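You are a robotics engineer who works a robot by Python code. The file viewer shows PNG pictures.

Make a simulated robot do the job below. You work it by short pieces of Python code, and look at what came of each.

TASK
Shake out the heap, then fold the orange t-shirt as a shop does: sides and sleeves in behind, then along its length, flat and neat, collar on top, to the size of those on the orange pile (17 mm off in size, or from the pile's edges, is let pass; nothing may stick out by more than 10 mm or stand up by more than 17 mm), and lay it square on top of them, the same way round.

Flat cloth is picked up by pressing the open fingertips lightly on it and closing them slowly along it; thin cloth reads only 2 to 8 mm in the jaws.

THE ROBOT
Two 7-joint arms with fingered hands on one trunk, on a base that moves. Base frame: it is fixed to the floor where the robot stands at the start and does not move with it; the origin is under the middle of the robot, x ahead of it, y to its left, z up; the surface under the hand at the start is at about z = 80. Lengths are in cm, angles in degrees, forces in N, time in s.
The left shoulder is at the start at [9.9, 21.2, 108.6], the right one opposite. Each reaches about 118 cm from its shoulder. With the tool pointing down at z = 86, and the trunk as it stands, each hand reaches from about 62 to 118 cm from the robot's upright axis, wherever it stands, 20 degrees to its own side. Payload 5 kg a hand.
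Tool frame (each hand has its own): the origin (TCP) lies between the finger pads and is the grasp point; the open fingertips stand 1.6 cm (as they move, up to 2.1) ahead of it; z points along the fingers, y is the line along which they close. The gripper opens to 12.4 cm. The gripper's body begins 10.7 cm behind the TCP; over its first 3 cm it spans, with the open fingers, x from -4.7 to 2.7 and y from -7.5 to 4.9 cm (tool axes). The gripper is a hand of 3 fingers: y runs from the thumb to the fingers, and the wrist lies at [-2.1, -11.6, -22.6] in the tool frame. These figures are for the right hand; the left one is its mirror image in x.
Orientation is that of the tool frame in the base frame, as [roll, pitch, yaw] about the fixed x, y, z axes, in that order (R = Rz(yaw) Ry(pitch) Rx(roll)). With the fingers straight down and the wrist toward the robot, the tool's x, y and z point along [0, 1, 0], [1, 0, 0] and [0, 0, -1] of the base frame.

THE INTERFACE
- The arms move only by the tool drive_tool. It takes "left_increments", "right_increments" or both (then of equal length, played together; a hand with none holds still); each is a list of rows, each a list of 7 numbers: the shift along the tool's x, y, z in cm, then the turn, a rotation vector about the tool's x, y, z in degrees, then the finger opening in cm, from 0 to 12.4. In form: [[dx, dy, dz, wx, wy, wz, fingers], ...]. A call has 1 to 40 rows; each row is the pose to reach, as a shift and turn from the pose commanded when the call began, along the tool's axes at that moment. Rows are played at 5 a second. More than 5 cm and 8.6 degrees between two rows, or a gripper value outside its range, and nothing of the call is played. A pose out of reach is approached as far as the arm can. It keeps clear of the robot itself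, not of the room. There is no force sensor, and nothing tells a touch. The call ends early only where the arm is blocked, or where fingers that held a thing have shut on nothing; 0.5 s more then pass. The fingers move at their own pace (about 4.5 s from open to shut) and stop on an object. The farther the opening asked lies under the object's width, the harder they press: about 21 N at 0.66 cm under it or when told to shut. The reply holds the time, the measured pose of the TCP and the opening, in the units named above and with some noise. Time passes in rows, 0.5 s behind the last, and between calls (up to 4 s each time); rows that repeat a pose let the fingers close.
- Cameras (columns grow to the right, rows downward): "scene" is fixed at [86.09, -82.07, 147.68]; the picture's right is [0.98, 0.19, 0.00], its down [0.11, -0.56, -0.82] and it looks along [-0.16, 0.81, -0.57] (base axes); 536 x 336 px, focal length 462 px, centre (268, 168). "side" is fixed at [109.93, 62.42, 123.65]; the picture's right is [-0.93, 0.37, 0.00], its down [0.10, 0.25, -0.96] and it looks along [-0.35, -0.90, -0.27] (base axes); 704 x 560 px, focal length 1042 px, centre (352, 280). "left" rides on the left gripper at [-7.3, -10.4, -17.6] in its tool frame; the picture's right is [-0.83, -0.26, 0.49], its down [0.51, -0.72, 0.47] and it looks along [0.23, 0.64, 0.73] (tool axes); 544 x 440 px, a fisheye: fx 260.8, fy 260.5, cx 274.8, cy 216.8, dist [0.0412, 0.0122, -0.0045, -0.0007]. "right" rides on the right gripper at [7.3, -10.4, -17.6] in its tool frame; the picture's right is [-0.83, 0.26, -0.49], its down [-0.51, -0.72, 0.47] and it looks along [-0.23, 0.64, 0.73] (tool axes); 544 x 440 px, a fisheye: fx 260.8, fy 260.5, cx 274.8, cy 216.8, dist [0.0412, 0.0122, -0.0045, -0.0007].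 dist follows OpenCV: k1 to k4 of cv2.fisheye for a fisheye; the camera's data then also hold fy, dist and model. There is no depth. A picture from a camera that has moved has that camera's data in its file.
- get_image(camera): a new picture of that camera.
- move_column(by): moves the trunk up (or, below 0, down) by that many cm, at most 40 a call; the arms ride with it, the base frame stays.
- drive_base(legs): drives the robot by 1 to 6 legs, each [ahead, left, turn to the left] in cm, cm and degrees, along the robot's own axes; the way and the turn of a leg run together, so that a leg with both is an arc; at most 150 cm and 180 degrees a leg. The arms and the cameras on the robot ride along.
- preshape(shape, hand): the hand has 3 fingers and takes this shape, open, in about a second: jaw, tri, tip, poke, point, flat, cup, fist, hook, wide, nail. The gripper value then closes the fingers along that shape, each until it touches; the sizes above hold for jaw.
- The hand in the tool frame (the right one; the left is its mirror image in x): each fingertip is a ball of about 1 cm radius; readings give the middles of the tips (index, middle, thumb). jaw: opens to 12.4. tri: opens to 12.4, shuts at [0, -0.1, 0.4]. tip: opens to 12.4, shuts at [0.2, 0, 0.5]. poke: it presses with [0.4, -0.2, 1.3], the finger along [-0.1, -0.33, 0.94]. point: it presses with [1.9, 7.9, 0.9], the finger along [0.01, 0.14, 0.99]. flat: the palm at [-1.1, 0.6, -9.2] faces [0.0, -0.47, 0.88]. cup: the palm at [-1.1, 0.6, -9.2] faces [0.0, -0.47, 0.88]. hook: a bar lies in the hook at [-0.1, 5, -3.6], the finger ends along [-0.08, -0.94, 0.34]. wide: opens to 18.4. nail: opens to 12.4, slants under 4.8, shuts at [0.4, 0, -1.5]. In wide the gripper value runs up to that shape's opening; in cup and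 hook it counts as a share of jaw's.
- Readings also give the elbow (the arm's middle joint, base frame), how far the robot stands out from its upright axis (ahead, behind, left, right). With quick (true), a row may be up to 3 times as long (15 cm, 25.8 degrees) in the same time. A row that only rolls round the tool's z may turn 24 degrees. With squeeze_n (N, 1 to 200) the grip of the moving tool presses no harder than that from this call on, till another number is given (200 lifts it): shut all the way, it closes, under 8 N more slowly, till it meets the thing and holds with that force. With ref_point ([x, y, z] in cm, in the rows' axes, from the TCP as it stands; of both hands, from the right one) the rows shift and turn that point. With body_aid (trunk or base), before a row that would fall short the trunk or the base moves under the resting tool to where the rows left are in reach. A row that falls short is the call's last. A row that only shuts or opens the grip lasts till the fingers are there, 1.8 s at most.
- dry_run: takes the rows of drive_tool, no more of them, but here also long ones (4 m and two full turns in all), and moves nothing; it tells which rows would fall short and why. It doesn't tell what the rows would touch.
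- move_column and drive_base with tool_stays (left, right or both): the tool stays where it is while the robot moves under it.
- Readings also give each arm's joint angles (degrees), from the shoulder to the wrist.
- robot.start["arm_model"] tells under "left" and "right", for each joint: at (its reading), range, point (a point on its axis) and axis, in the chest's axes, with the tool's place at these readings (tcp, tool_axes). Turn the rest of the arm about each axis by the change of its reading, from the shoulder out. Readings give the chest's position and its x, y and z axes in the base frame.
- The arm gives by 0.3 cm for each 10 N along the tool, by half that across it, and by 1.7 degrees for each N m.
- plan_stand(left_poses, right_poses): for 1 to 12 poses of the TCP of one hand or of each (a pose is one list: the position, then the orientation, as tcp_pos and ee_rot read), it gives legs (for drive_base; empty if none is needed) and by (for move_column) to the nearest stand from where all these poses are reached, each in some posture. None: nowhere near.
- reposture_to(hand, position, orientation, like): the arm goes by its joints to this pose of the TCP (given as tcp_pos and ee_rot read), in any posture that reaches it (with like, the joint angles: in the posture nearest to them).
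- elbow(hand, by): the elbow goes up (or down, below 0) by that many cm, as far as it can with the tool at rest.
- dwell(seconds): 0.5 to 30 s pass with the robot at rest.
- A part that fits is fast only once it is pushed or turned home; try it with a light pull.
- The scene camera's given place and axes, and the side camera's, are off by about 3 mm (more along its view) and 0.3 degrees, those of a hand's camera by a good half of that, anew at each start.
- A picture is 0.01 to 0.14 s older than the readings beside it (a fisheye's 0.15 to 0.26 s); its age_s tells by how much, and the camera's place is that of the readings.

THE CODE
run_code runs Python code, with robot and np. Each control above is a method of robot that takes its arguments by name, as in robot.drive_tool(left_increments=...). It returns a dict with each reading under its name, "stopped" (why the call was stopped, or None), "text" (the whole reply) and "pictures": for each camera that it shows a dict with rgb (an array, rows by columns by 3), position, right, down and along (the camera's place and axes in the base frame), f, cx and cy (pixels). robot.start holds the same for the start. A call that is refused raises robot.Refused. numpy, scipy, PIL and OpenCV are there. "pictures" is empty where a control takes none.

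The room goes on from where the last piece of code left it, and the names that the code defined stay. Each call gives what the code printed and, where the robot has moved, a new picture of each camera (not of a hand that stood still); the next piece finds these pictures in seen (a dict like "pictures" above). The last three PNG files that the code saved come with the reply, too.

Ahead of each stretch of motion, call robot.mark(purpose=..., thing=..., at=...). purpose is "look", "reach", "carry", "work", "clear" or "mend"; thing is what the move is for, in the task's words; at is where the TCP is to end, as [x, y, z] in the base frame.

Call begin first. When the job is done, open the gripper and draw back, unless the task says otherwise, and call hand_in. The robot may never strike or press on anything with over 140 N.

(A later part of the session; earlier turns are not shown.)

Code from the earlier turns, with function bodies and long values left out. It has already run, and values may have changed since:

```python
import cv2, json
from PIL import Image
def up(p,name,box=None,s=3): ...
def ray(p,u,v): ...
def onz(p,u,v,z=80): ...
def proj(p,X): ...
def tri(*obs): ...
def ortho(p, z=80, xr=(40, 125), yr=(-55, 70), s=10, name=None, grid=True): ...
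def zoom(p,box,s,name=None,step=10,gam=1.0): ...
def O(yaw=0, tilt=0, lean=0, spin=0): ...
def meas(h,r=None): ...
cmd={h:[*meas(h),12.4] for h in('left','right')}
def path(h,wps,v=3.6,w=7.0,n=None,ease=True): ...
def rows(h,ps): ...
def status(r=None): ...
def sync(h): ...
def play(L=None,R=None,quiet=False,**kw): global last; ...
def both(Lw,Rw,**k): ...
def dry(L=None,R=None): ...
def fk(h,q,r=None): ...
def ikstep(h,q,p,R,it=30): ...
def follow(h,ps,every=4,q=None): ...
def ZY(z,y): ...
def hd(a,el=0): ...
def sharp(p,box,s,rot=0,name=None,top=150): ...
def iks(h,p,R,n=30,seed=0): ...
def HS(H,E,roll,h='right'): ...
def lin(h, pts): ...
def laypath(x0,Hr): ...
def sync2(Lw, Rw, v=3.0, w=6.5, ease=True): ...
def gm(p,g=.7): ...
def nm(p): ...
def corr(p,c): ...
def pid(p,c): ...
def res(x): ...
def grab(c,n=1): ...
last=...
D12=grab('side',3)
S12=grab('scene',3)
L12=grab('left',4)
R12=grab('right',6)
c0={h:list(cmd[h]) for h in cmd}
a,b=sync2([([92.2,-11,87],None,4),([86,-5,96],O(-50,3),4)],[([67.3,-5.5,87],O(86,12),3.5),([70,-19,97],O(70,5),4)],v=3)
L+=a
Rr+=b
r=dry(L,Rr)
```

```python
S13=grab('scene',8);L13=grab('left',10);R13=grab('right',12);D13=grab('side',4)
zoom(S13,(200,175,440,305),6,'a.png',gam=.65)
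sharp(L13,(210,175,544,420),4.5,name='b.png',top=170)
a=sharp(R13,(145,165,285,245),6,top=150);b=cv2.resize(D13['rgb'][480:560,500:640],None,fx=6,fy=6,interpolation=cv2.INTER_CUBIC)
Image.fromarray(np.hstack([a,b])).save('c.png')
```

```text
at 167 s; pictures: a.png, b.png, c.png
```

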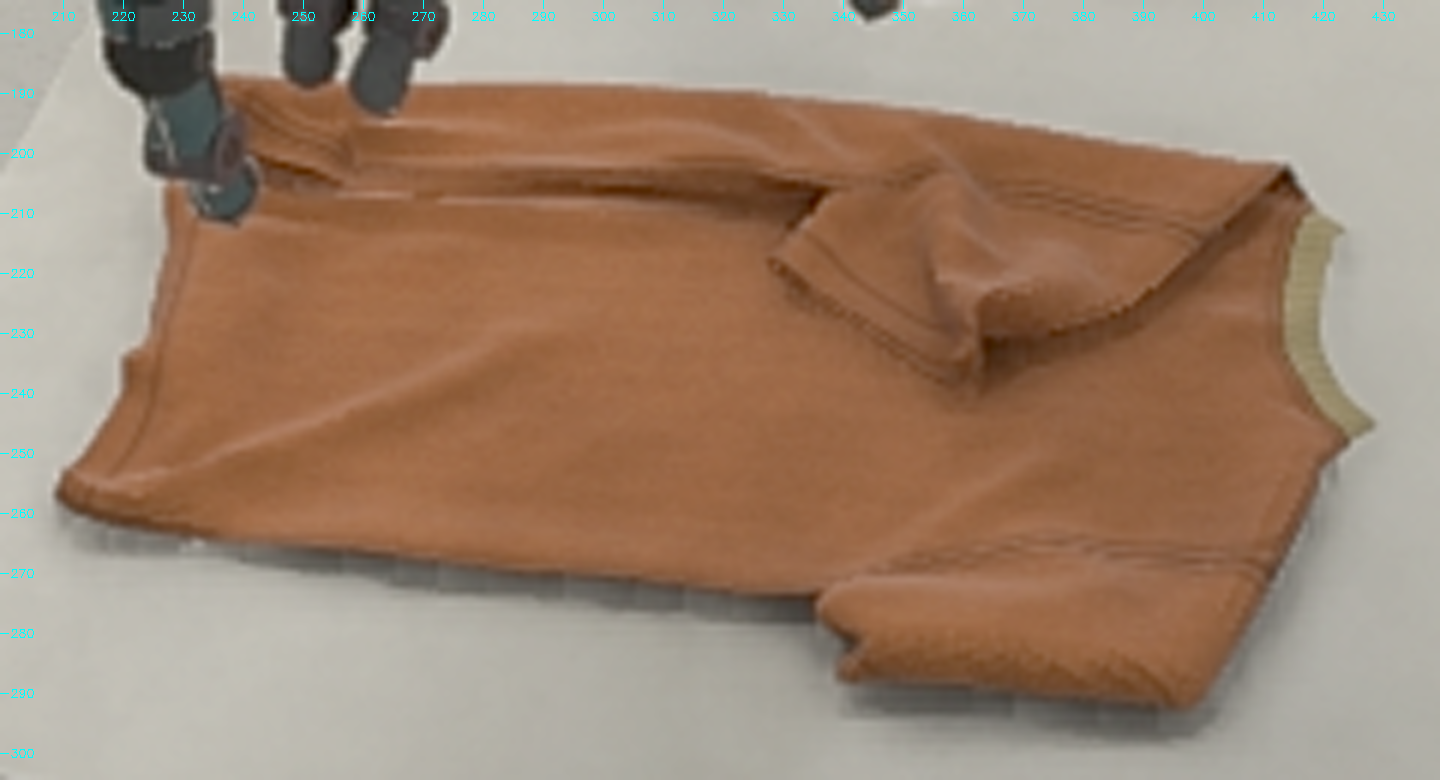

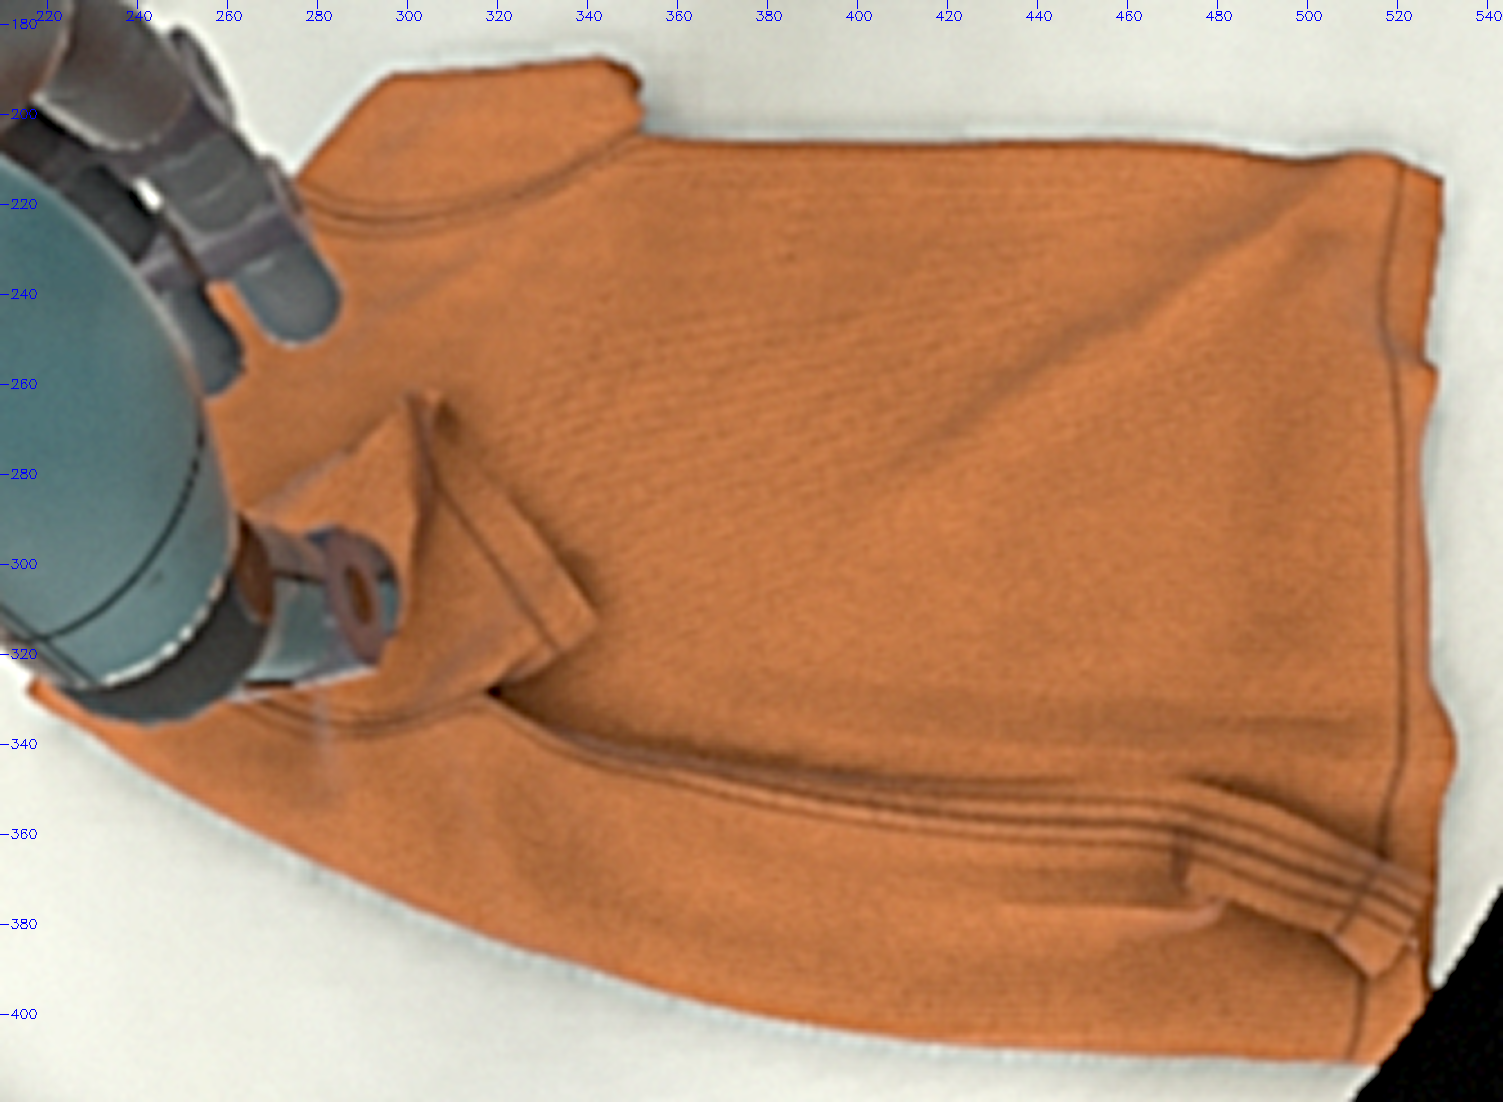

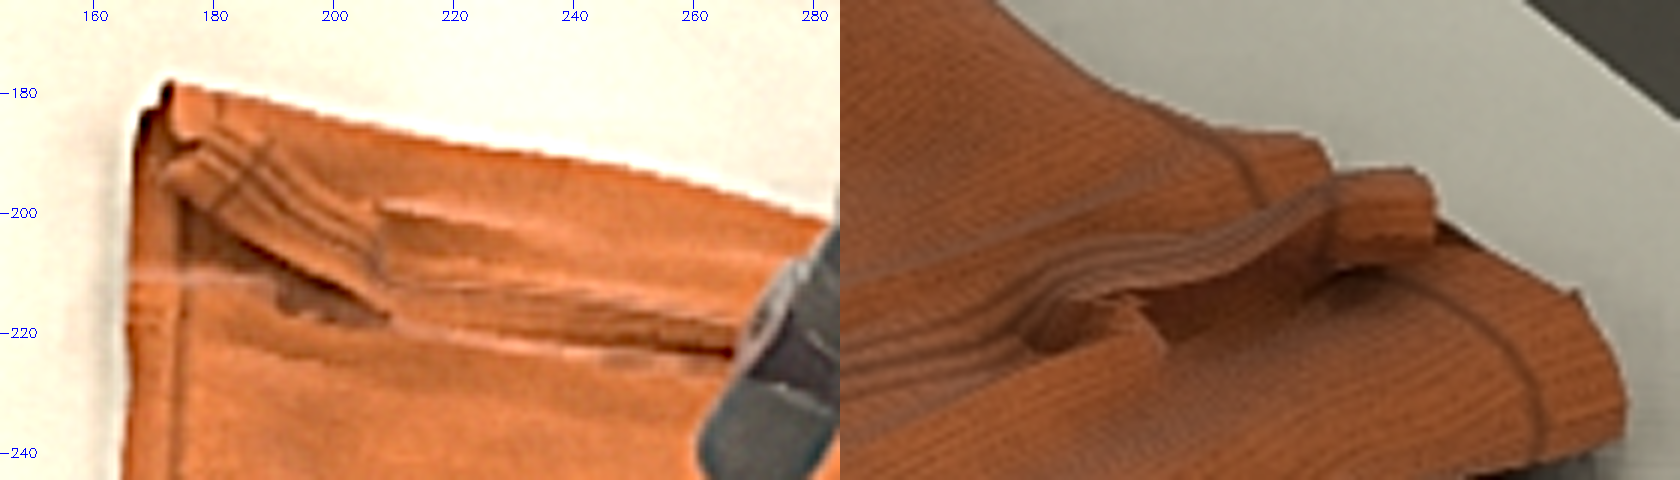

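```python
print('fin',tri((S13,362.5,224),(L13,301,263)),'hem lip',tri((R13,173,186),(D13,598,510)))
robot.mark(purpose='work',thing='smooth the folded left sleeve and hem corner of the t-shirt',at=[95,-11.5,83])
Lw=[([87.5,-6,88],O(-38,3),1),([88.3,-6.6,83.3],O(-36,0),1),([90.3,-8,82.9],None,1),([95,-11.3,82.8],None,1),([95,-12,88],None,2)]
Rw=[([65,1,89],O(85,3),1),([64.6,1.6,83.7],O(88,0),1),([64.6,-0.5,83.3],None,1),([64.6,-6.3,83.2],None,1),([65.5,-9,88.5],None,2)]
L,Rr=sync2(Lw,Rw,v=2.4,w=6)
r=dry(L,Rr)
if 'every row is in reach' in r:
    play(L,Rr)
    S14=grab('scene',4);L14=grab('left',4);R14=grab('right',6)
    Image.fromarray(np.hstack([ortho(gm(p,.65),z=81.2,xr=(58,110),yr=(-27,13),s=14) for p in (S14,L14,R14)])).save('a.png')
    zoom(S14,(200,175,440,305),6,'b.png',gam=.65)
```

```text
fin (array([91.32, -9.52, 84.57]), [0.44, 0.44]) hem lip (array([62.31, -1.65, 83.16]), [0.45, 0.45])
every row is in reach
left fingertips at the last pose, as now bent (base frame): [[96.9, -14.4, 87.5], [98.3, -12.5, 87.5], [92.6, -10.2, 87.7]]
right fingertips at the last pose, as now bent (base frame): [[64.7, -6.0, 88.0], [67.2, -6.0, 88.0], [65.4, -12.0, 88.1]]
TEXT ["left joints allow a turn about the tool's z of: [60.0, -110.0]", "right joints allow a turn about the tool's z of: [160.0, -60.0]"]
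left [ 94.97 -11.99  88.  ] [179.9, 0.1, 53.9] gap 1.98 err [-0.03  0.01  0.  ] 0.2 J [117.8, 12.7, -72.0, 66.7, 66.0, -65.5, 16.4] elb [57.0, 28.4, 102.71]
right [65.55 -9.02 88.52] [-180.0, 0.1, 178.0] gap 2.09 err [ 0.05 -0.02  0.02] 0.1 J [114.9, 51.2, -72.7, 112.2, 104.6, -68.0, -30.3] elb [42.11, -56.3, 103.21]
t 171.3 stopped None
at 171 s; pictures: scene, right, left, side, a.png, b.png
```

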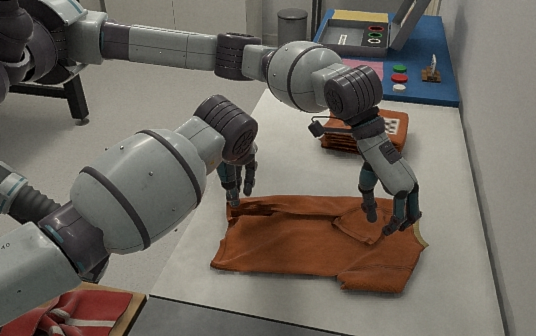

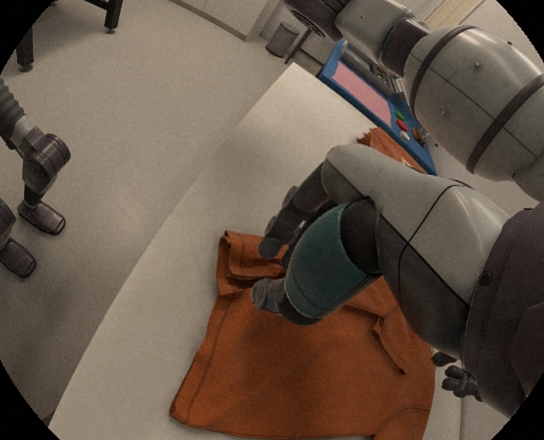

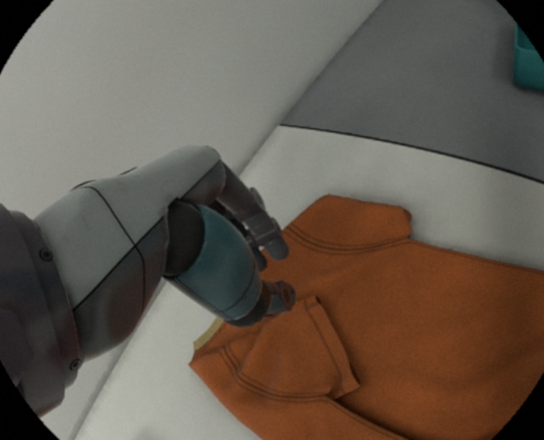

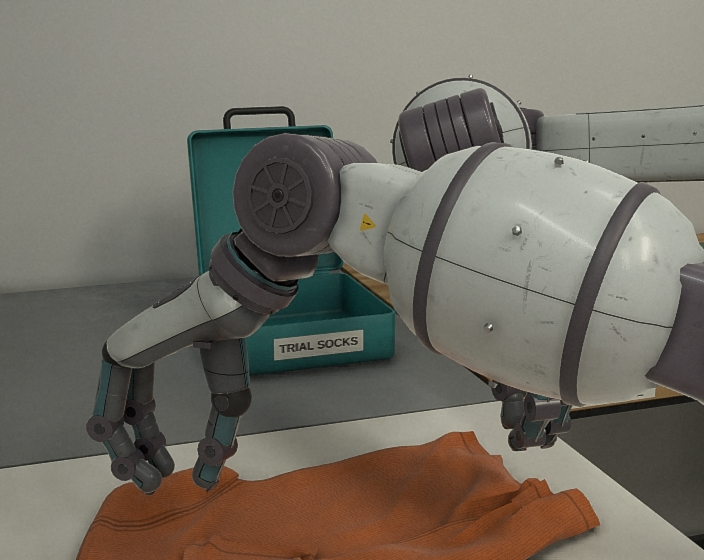

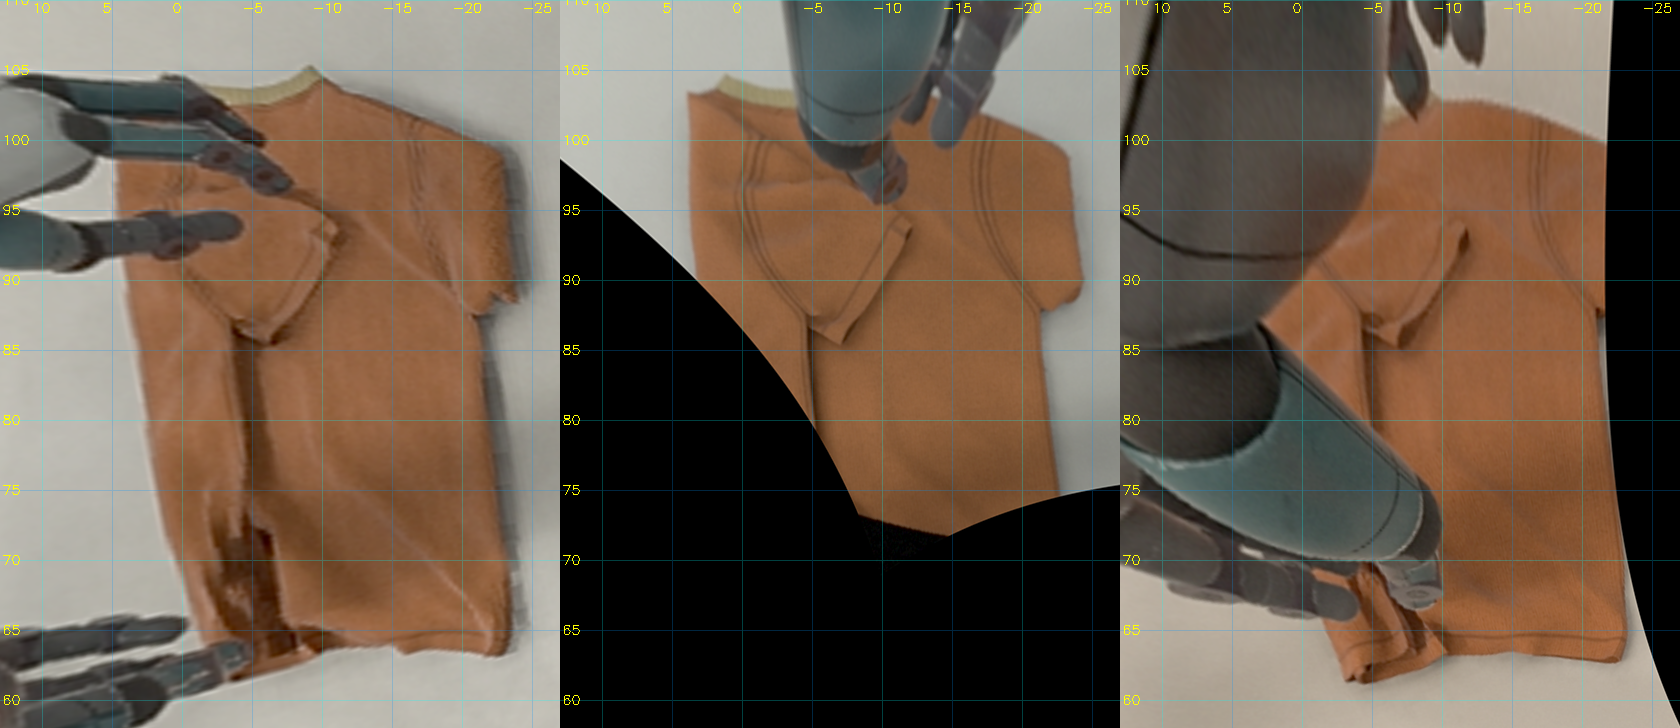

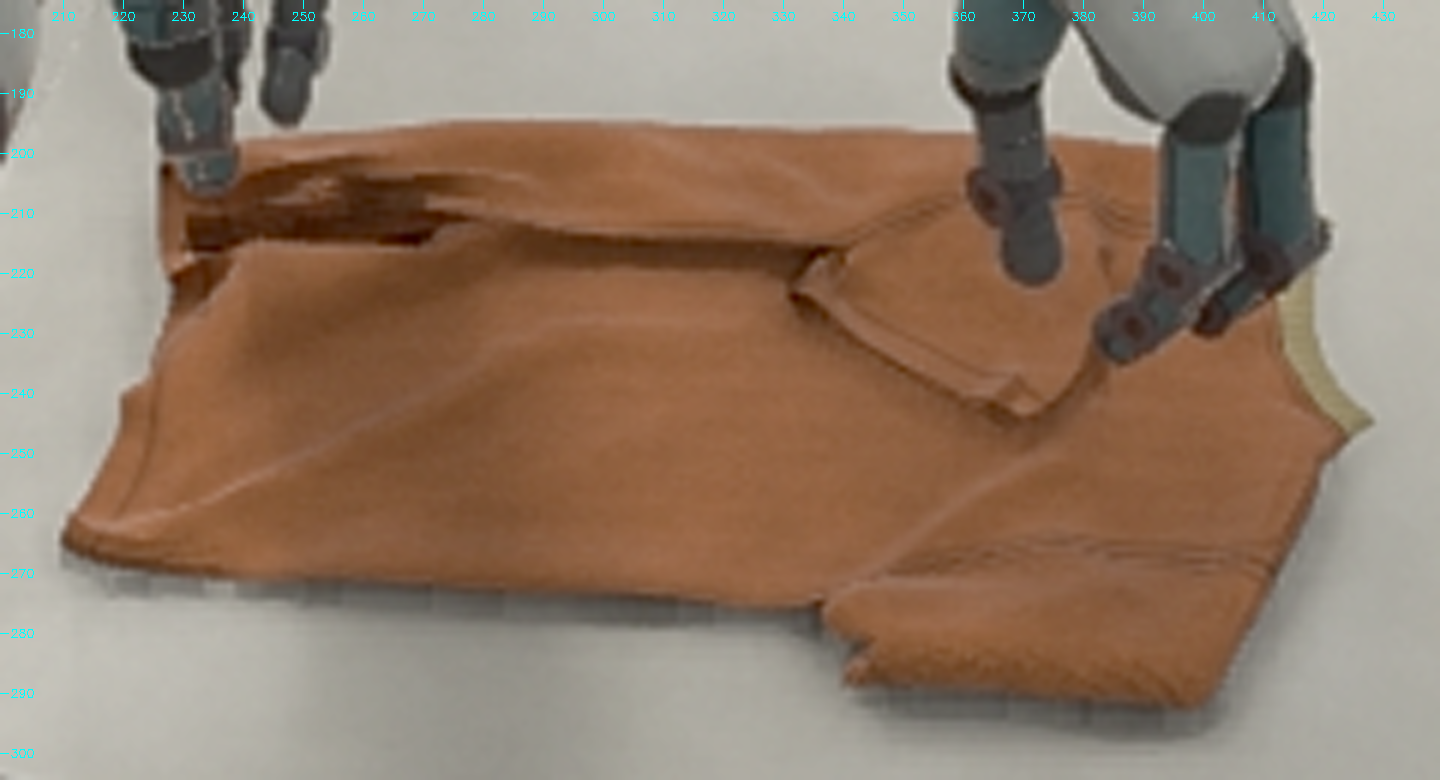

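```python
R14=grab('right',12);D14=grab('side',5)
a=sharp(R14,(190,215,310,325),8,top=150);b=cv2.resize(D14['rgb'][450:560,440:610],None,fx=8,fy=8,interpolation=cv2.INTER_CUBIC)
Image.fromarray(a).save('a.png');Image.fromarray(b).save('b.png')
```

```text
at 171 s; pictures: a.png, b.png
```

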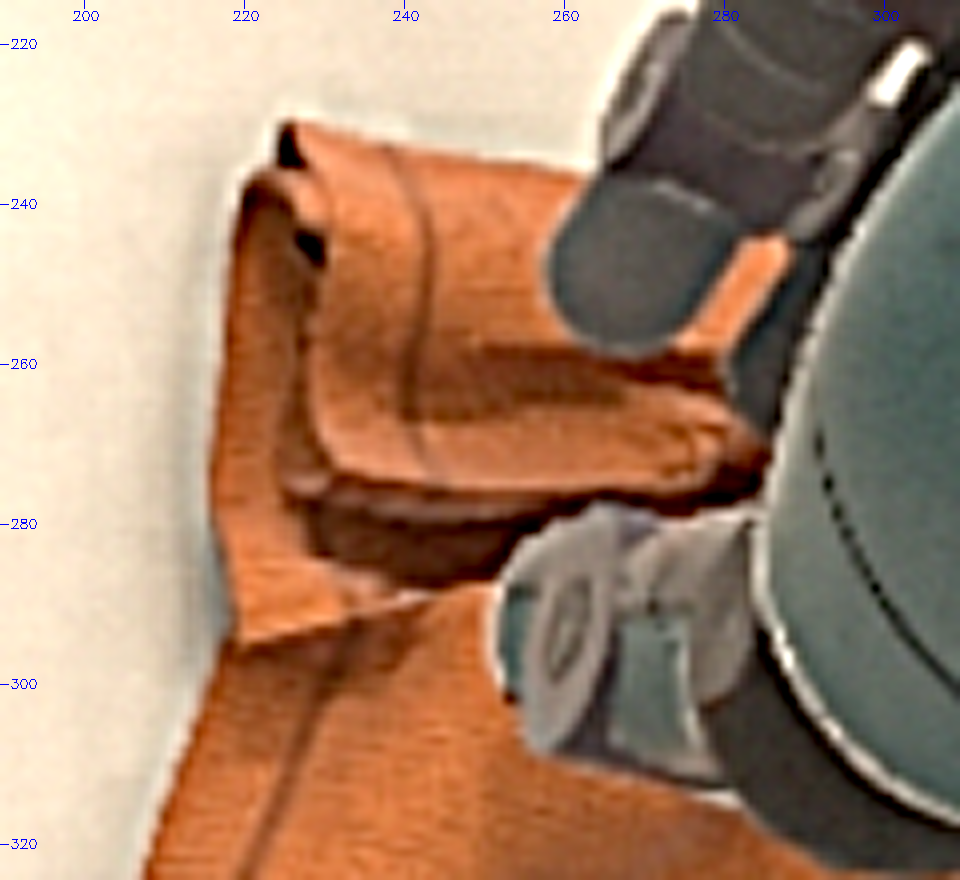

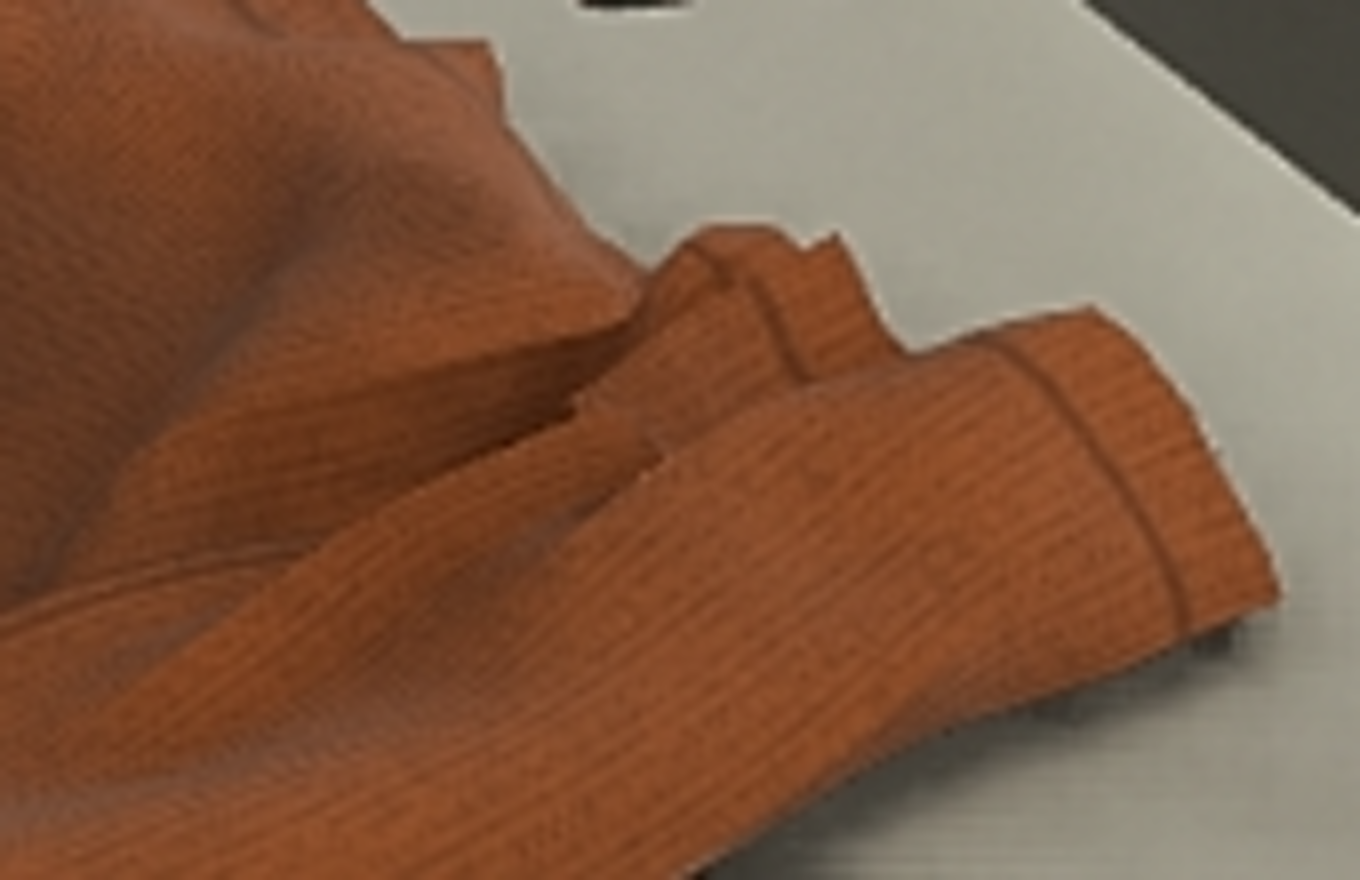

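```python
robot.mark(purpose='mend',thing='hem corner of the t-shirt, dragged in by the stroke',at=[66,-0.8,82.7])
Rr=lin('right',[([65.6,-5.2,86.5],None,1.5,3),([65.6,-5.0,82.65],None,1.5,4),(None,None,1.5,1)])
play(R=Rr)
zc=last['right_tcp_pos'][2];print(zc)
z=min(zc-0.15,82.65) if zc<82.75 else zc-0.15
Rr=lin('right',[([66,-0.8,z],None,1.5,7),([66,-0.8,86],None,1.5,3),([66,-3,90],None,2,3)])
play(R=Rr)
S14=grab('scene',4);L14=grab('left',4);R14=grab('right',6)
Image.fromarray(np.hstack([ortho(gm(p,.65),z=81.2,xr=(58,110),yr=(-27,13),s=14) for p in (S14,L14,R14)])).save('a.png')
zoom(S14,(200,175,440,305),6,'b.png',gam=.65);
```

```text
TEXT ["right joints allow a turn about the tool's z of: [150.0, -50.0]"]
left [ 94.95 -12.    88.  ] [179.9, 0.1, 53.9] gap 1.98 err [-0.05  0.    0.  ] 0.2 J [117.7, 12.7, -72.0, 66.7, 66.0, -65.5, 16.4] elb [57.02, 28.4, 102.8]
right [65.64 -5.   82.69] [-180.0, 0.0, 178.0] gap 1.48 err [0.04 0.   0.04] 0.0 J [111.4, 47.3, -75.7, 111.6, 98.7, -63.5, -28.4] elb [44.0, -54.01, 100.59]
t 173.2 stopped None
82.69
TEXT ["right joints allow a turn about the tool's z of: [140.0, -70.0]"]
left [ 94.94 -12.01  88.  ] [179.9, 0.1, 53.9] gap 1.98 err [-0.06 -0.01  0.  ] 0.2 J [117.8, 12.7, -72.0, 66.7, 66.0, -65.5, 16.4] elb [56.99, 28.4, 102.7]
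right [65.98 -3.03 90.01] [-180.0, 0.1, 178.0] gap 2.05 err [-0.02 -0.03  0.01] 0.1 J [116.9, 44.6, -73.3, 110.7, 102.0, -67.7, -24.6] elb [46.1, -52.3, 103.72]
t 176.1 stopped None
at 176 s; pictures: scene, right, side, a.png, b.png
```

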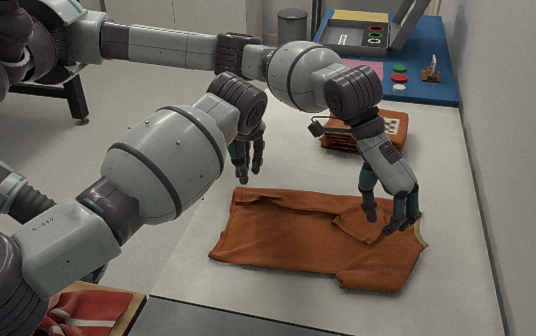

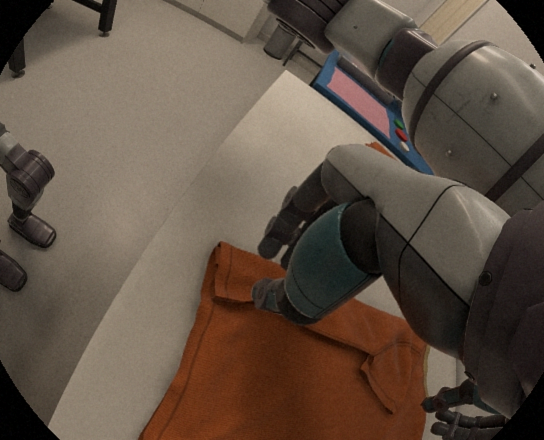

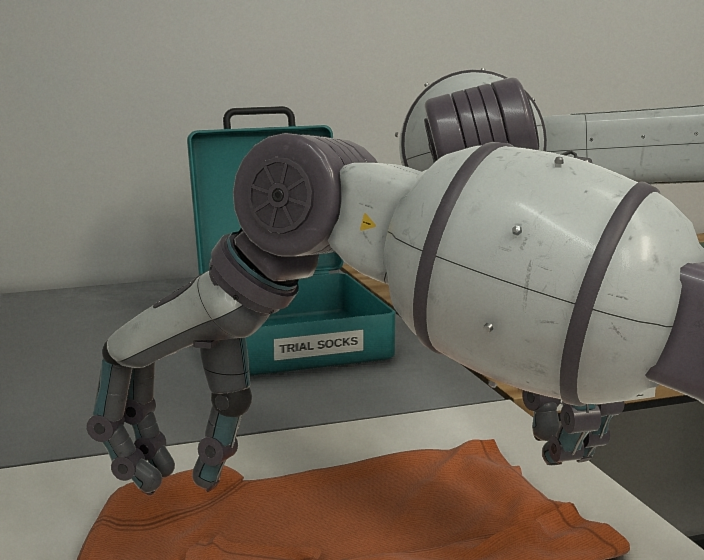

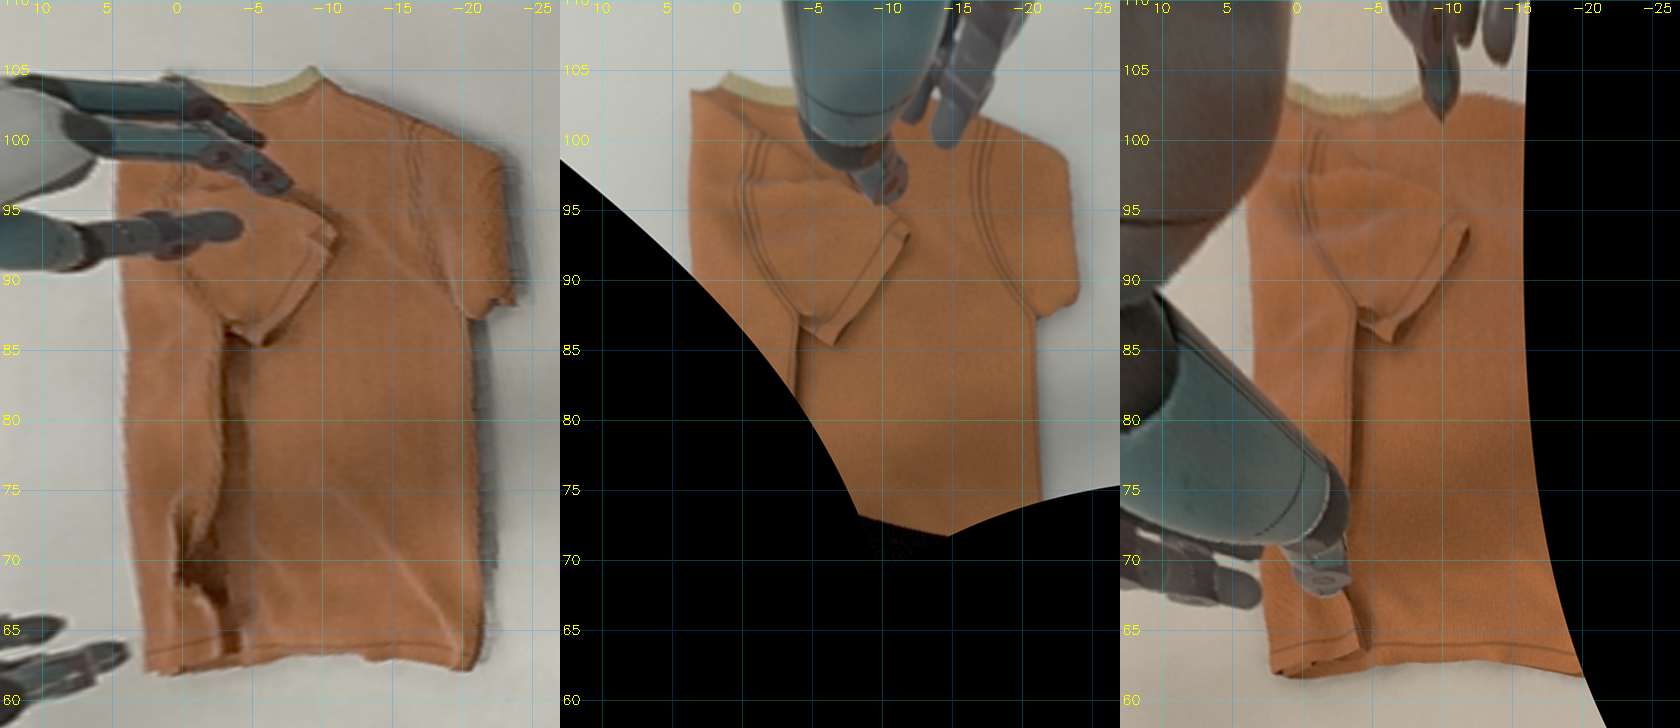

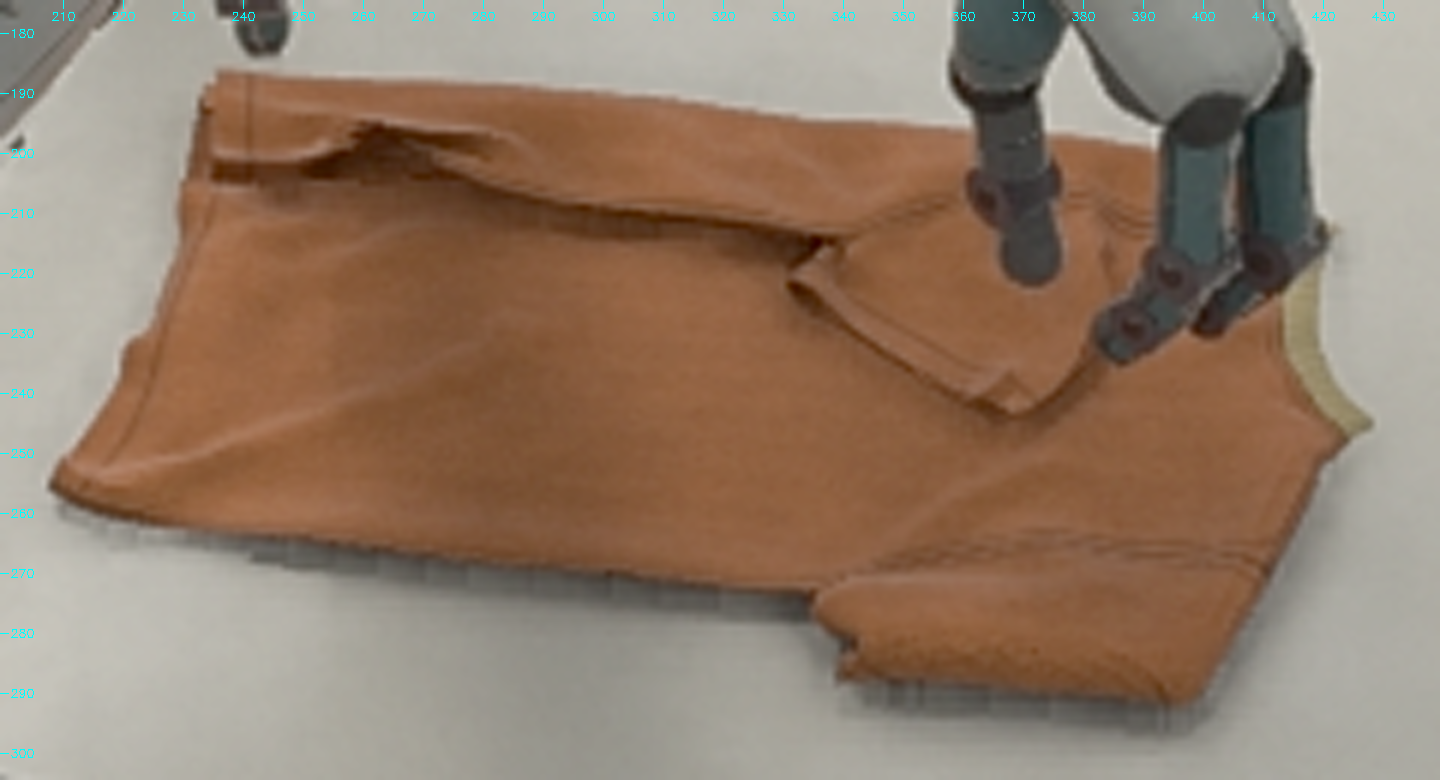

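```python
Lw=[([91,-5,95],O(-42,0),3),([79,-3,97],O(-65,0),3.5),([69.5,-13,93],O(-82,2),3.6),([69,-20.3,88],O(-86,2),3.6)]
Rw=[([66,-18,95],O(82,0),3),([75,-33,97],O(72,0),3.5),([89,-28,93],O(76,0),3.6),([94,-22.6,88],O(82,0),3.6)]
L,Rr=sync2(Lw,Rw,v=3.6,w=7)
follow('left',L,5);follow('right',Rr,5);r=dry(L,Rr)
if 'every row is in reach' in r:
    robot.mark(purpose='reach',thing='right sleeve and right hem corner of the t-shirt',at=[94,-22.6,82.4])
    play(L,Rr)
    S15=grab('scene',3);L15=grab('left',5);R15=grab('right',6)
    a=ortho(gm(R15,.6),z=81.5,xr=(82,106),yr=(-32,-8),s=30);b=ortho(gm(L15),z=81,xr=(58,82),yr=(-32,-8),s=30)
    Image.fromarray(np.hstack([a,b])).save('a.png')
```

```text
0 [ 94.96 -11.58  88.42] [118.  13. -72.  67.  66. -66.  16.] 0.0 elb [ 56.94  28.65 102.97] wr [ 86.88  -3.02 110.96]
5 [90.68 -4.85 95.15] [120.  22. -68.  78.  74. -71.  10.] 0.0 elb [ 55.31  36.18 104.99] wr [ 83.68   4.6  117.69]
10 [78.54 -3.04 96.99] [117.  30. -64.  94.  87. -75.  -5.] 0.0 elb [ 52.5   42.6  103.52] wr [ 75.73   8.42 119.52]
15 [ 69.26 -15.13  91.76] [113.  22. -67. 100.  87. -71. -10.] 0.0 elb [54.48 36.39 99.59] wr [ 69.92  -2.61 113.89]
18 [ 69.  -20.3  88. ] [111.  17. -69.  96.  85. -69. -12.] 0.0 elb [55.35 32.05 97.85] wr [ 70.26  -7.83 110.13]
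0 [66.   -3.69 90.29] [117.  45. -73. 111. 102. -68. -25.] 0.0 elb [ 45.71 -52.75 103.85] wr [ 67.67 -15.34 112.84]
5 [ 66.03 -18.75  95.14] [118.  60. -68. 111. 110. -73. -31.] 0.0 elb [ 36.49 -61.04 106.13] wr [ 66.44 -30.51 117.69]
10 [ 75.47 -32.98  96.99] [119.  62. -67.  92. 112. -79. -42.] 0.0 elb [ 35.16 -61.93 106.94] wr [ 73.96 -44.65 119.54]
15 [ 90.79 -26.6   91.76] [120.  40. -70.  62. 109. -82. -57.] 0.0 elb [ 48.45 -49.6  105.78] wr [ 90.44 -38.36 114.31]
18 [ 94.  -22.6  88. ] [119.  33. -71.  53. 109. -82. -64.] 0.0 elb [ 51.73 -44.35 104.71] wr [ 94.49 -34.35 110.55]
every row is in reach
left fingertips at the last pose, as now bent (base frame): [[68.3, -22.3, 87.6], [70.7, -22.2, 87.6], [68.8, -18.2, 87.6]]
right fingertips at the last pose, as now bent (base frame): [[93.4, -20.5, 87.5], [95.9, -20.8, 87.5], [93.7, -24.7, 87.7]]
TEXT ["left joints allow a turn about the tool's z of: [130.0, -150.0]", "right joints allow a turn about the tool's z of: [220.0, -30.0]"]
left [ 68.98 -20.29  87.98] [178.2, 0.2, 3.9] gap 3.55 err [-0.02  0.01 -0.02] 0.3 J [111.5, 17.0, -69.3, 95.8, 85.2, -69.2, -12.1] elb [55.41, 32.0, 97.89]
right [ 94.04 -22.54  88.03] [179.8, -0.1, 171.9] gap 3.57 err [0.04 0.06 0.03] 0.2 J [119.4, 32.9, -70.9, 52.6, 109.4, -82.0, -64.1] elb [51.8, -44.3, 104.8]
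t 180.4 stopped None
at 180 s; pictures: scene, right, left, side, a.png
```

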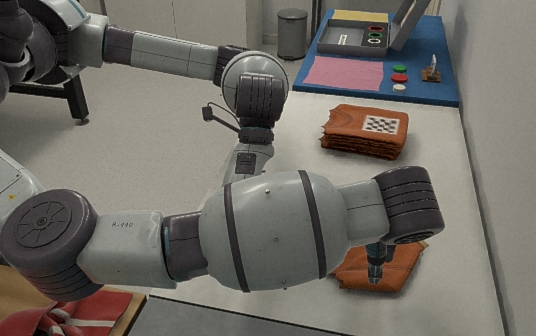

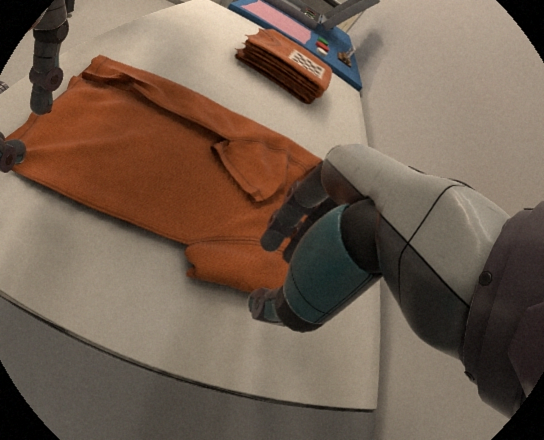

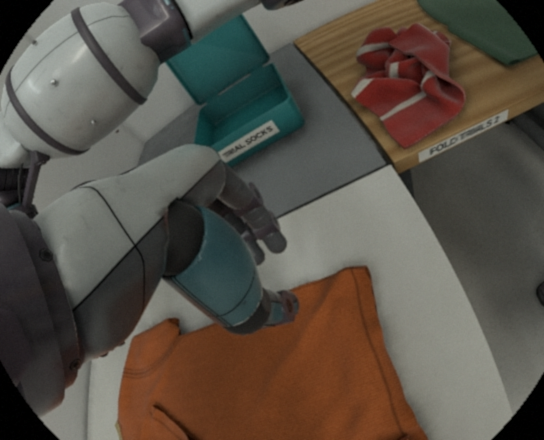

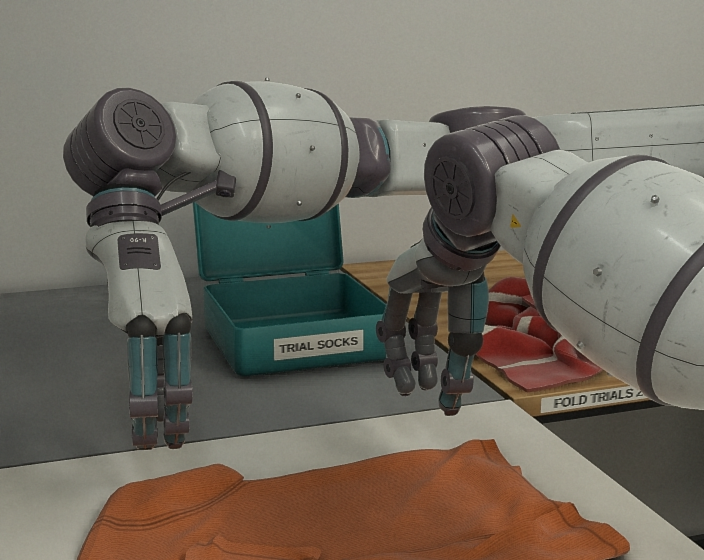

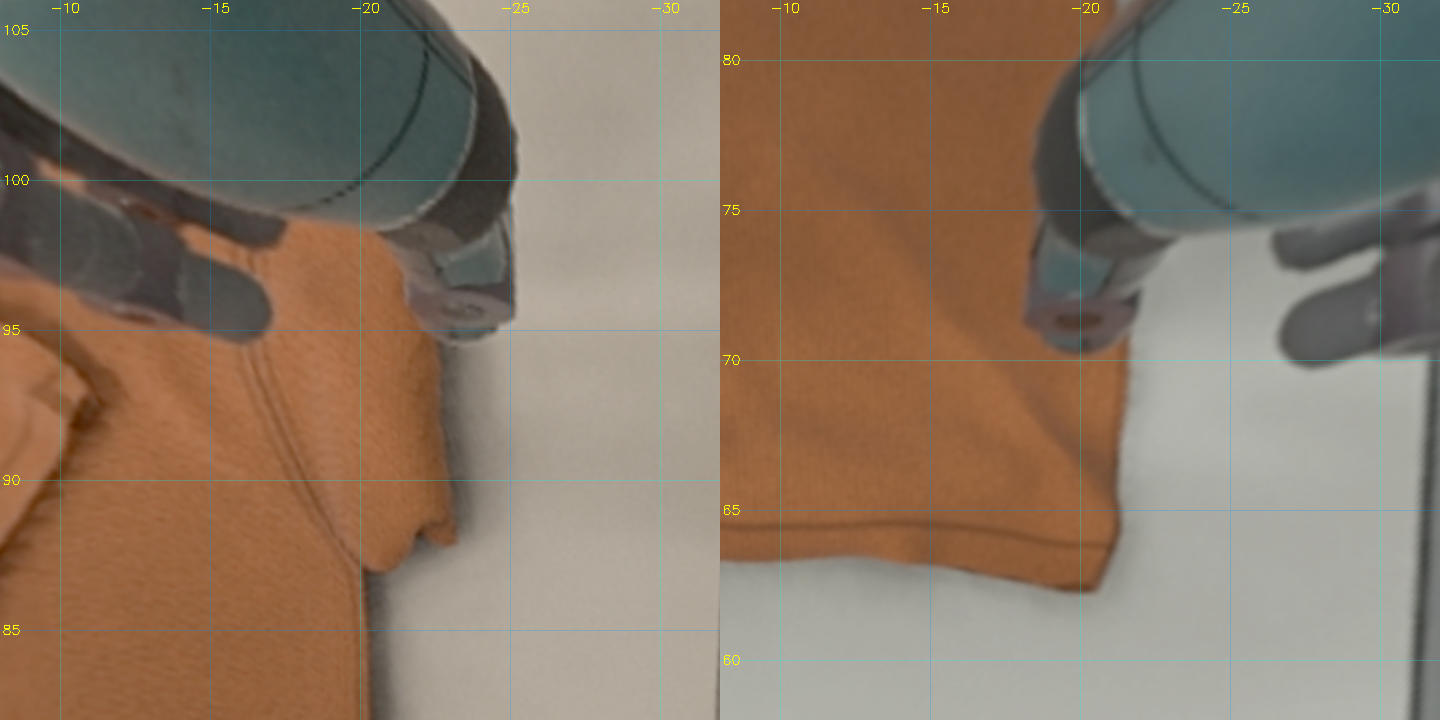

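```python
L,Rr=sync2([([68.5,-21,84.5],O(-88,2)),([68.5,-21,82.0],None)],[([94,-22.4,85],O(86,0)),([94,-22.4,82.3],None)],v=1.8)
play(L+[L[-1]],Rr+[Rr[-1]])
```

```text
TEXT ["left joints allow a turn about the tool's z of: [120.0, -150.0]", "right joints allow a turn about the tool's z of: [220.0, -30.0]"]
left [ 68.4  -20.98  82.19] [178.3, 0.1, 2.2] gap 3.57 err [-0.1   0.02  0.19] 0.4 J [107.8, 16.8, -71.7, 95.2, 82.9, -66.2, -15.1] elb [54.71, 31.7, 94.9]
right [ 94.03 -22.27  82.65] [179.6, 0.3, 176.1] gap 3.63 err [0.03 0.13 0.35] 0.5 J [115.7, 31.4, -69.9, 49.9, 108.8, -82.0, -70.8] elb [52.01, -43.2, 101.99]
t 182.0 stopped None
at 182 s; pictures: scene, right, left, side
```

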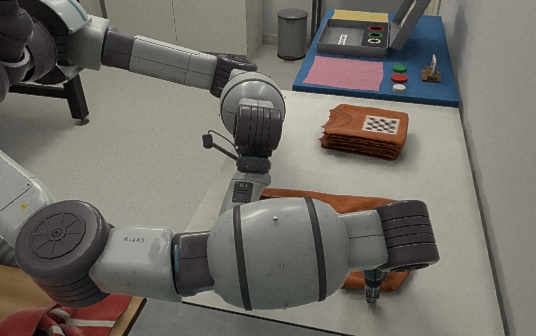

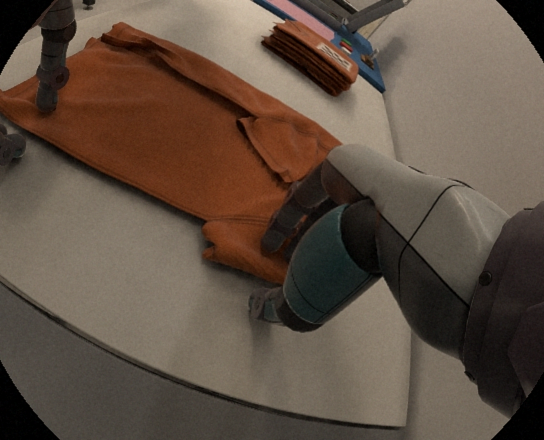

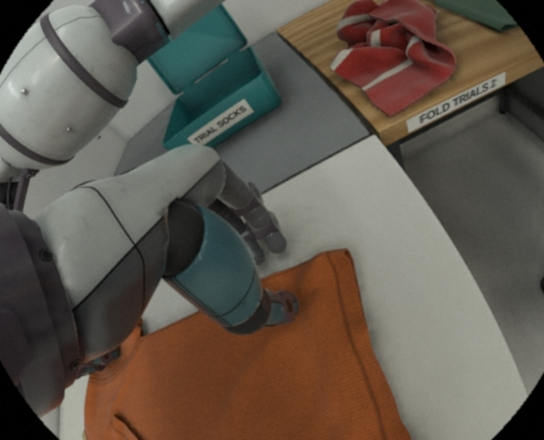

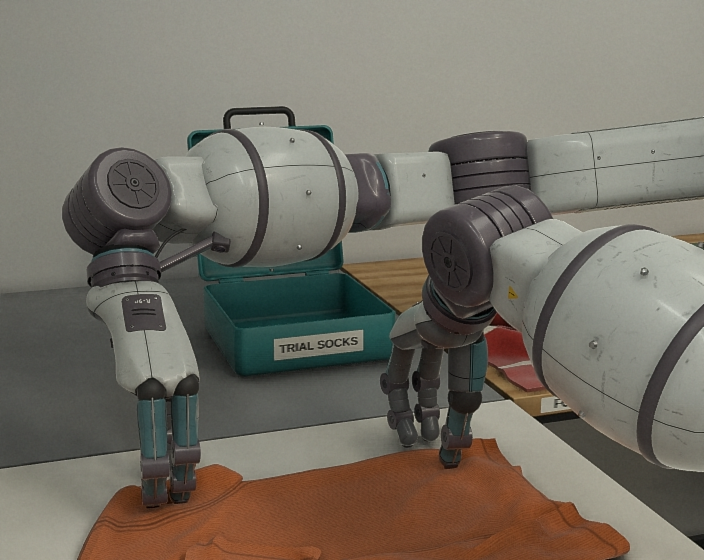

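```python
L=lin('left',[([68.45,-19.2,82.05],None,0,9),(None,None,0,3),([68.45,-18.6,84],None,0,3)])
Rr=lin('right',[([94.1,-20.7,82.5],None,0,9),(None,None,0,3),([94.1,-20,85],None,0,3)])
play(L,Rr);print(last['left_fingertips'],last['right_fingertips'])
a=sharp(grab('left',4),(220,200,400,350),5,top=170);b=sharp(grab('right',4),(160,180,340,330),5,top=150)
Image.fromarray(np.hstack([a,b])).save('a.png')
```

```text
TEXT ["left joints allow a turn about the tool's z of: [120.0, -150.0]", "right joints allow a turn about the tool's z of: [220.0, -30.0]"]
left [ 68.43 -18.59  84.05] [178.2, 0.1, 2.2] gap 0.29 err [-0.02  0.01  0.05] 0.3 J [108.2, 19.2, -70.1, 97.3, 84.4, -67.7, -15.4] elb [54.29, 33.81, 95.5]
right [ 94.12 -19.99  85.  ] [179.9, 0.2, 176.0] gap 0.38 err [0.02 0.01 0.  ] 0.2 J [117.4, 30.4, -70.4, 51.2, 108.7, -82.1, -67.9] elb [52.6, -42.4, 103.19]
t 185.9 stopped None
[[-0.95, 0.93, 0.4], [1.54, 0.8, 0.35], [-0.02, -0.28, 0.03]] [[0.9, 0.95, 0.39], [-1.54, 0.77, 0.29], [-0.01, -0.63, 0.11]]
at 187 s; pictures: scene, right, left, side, a.png
```

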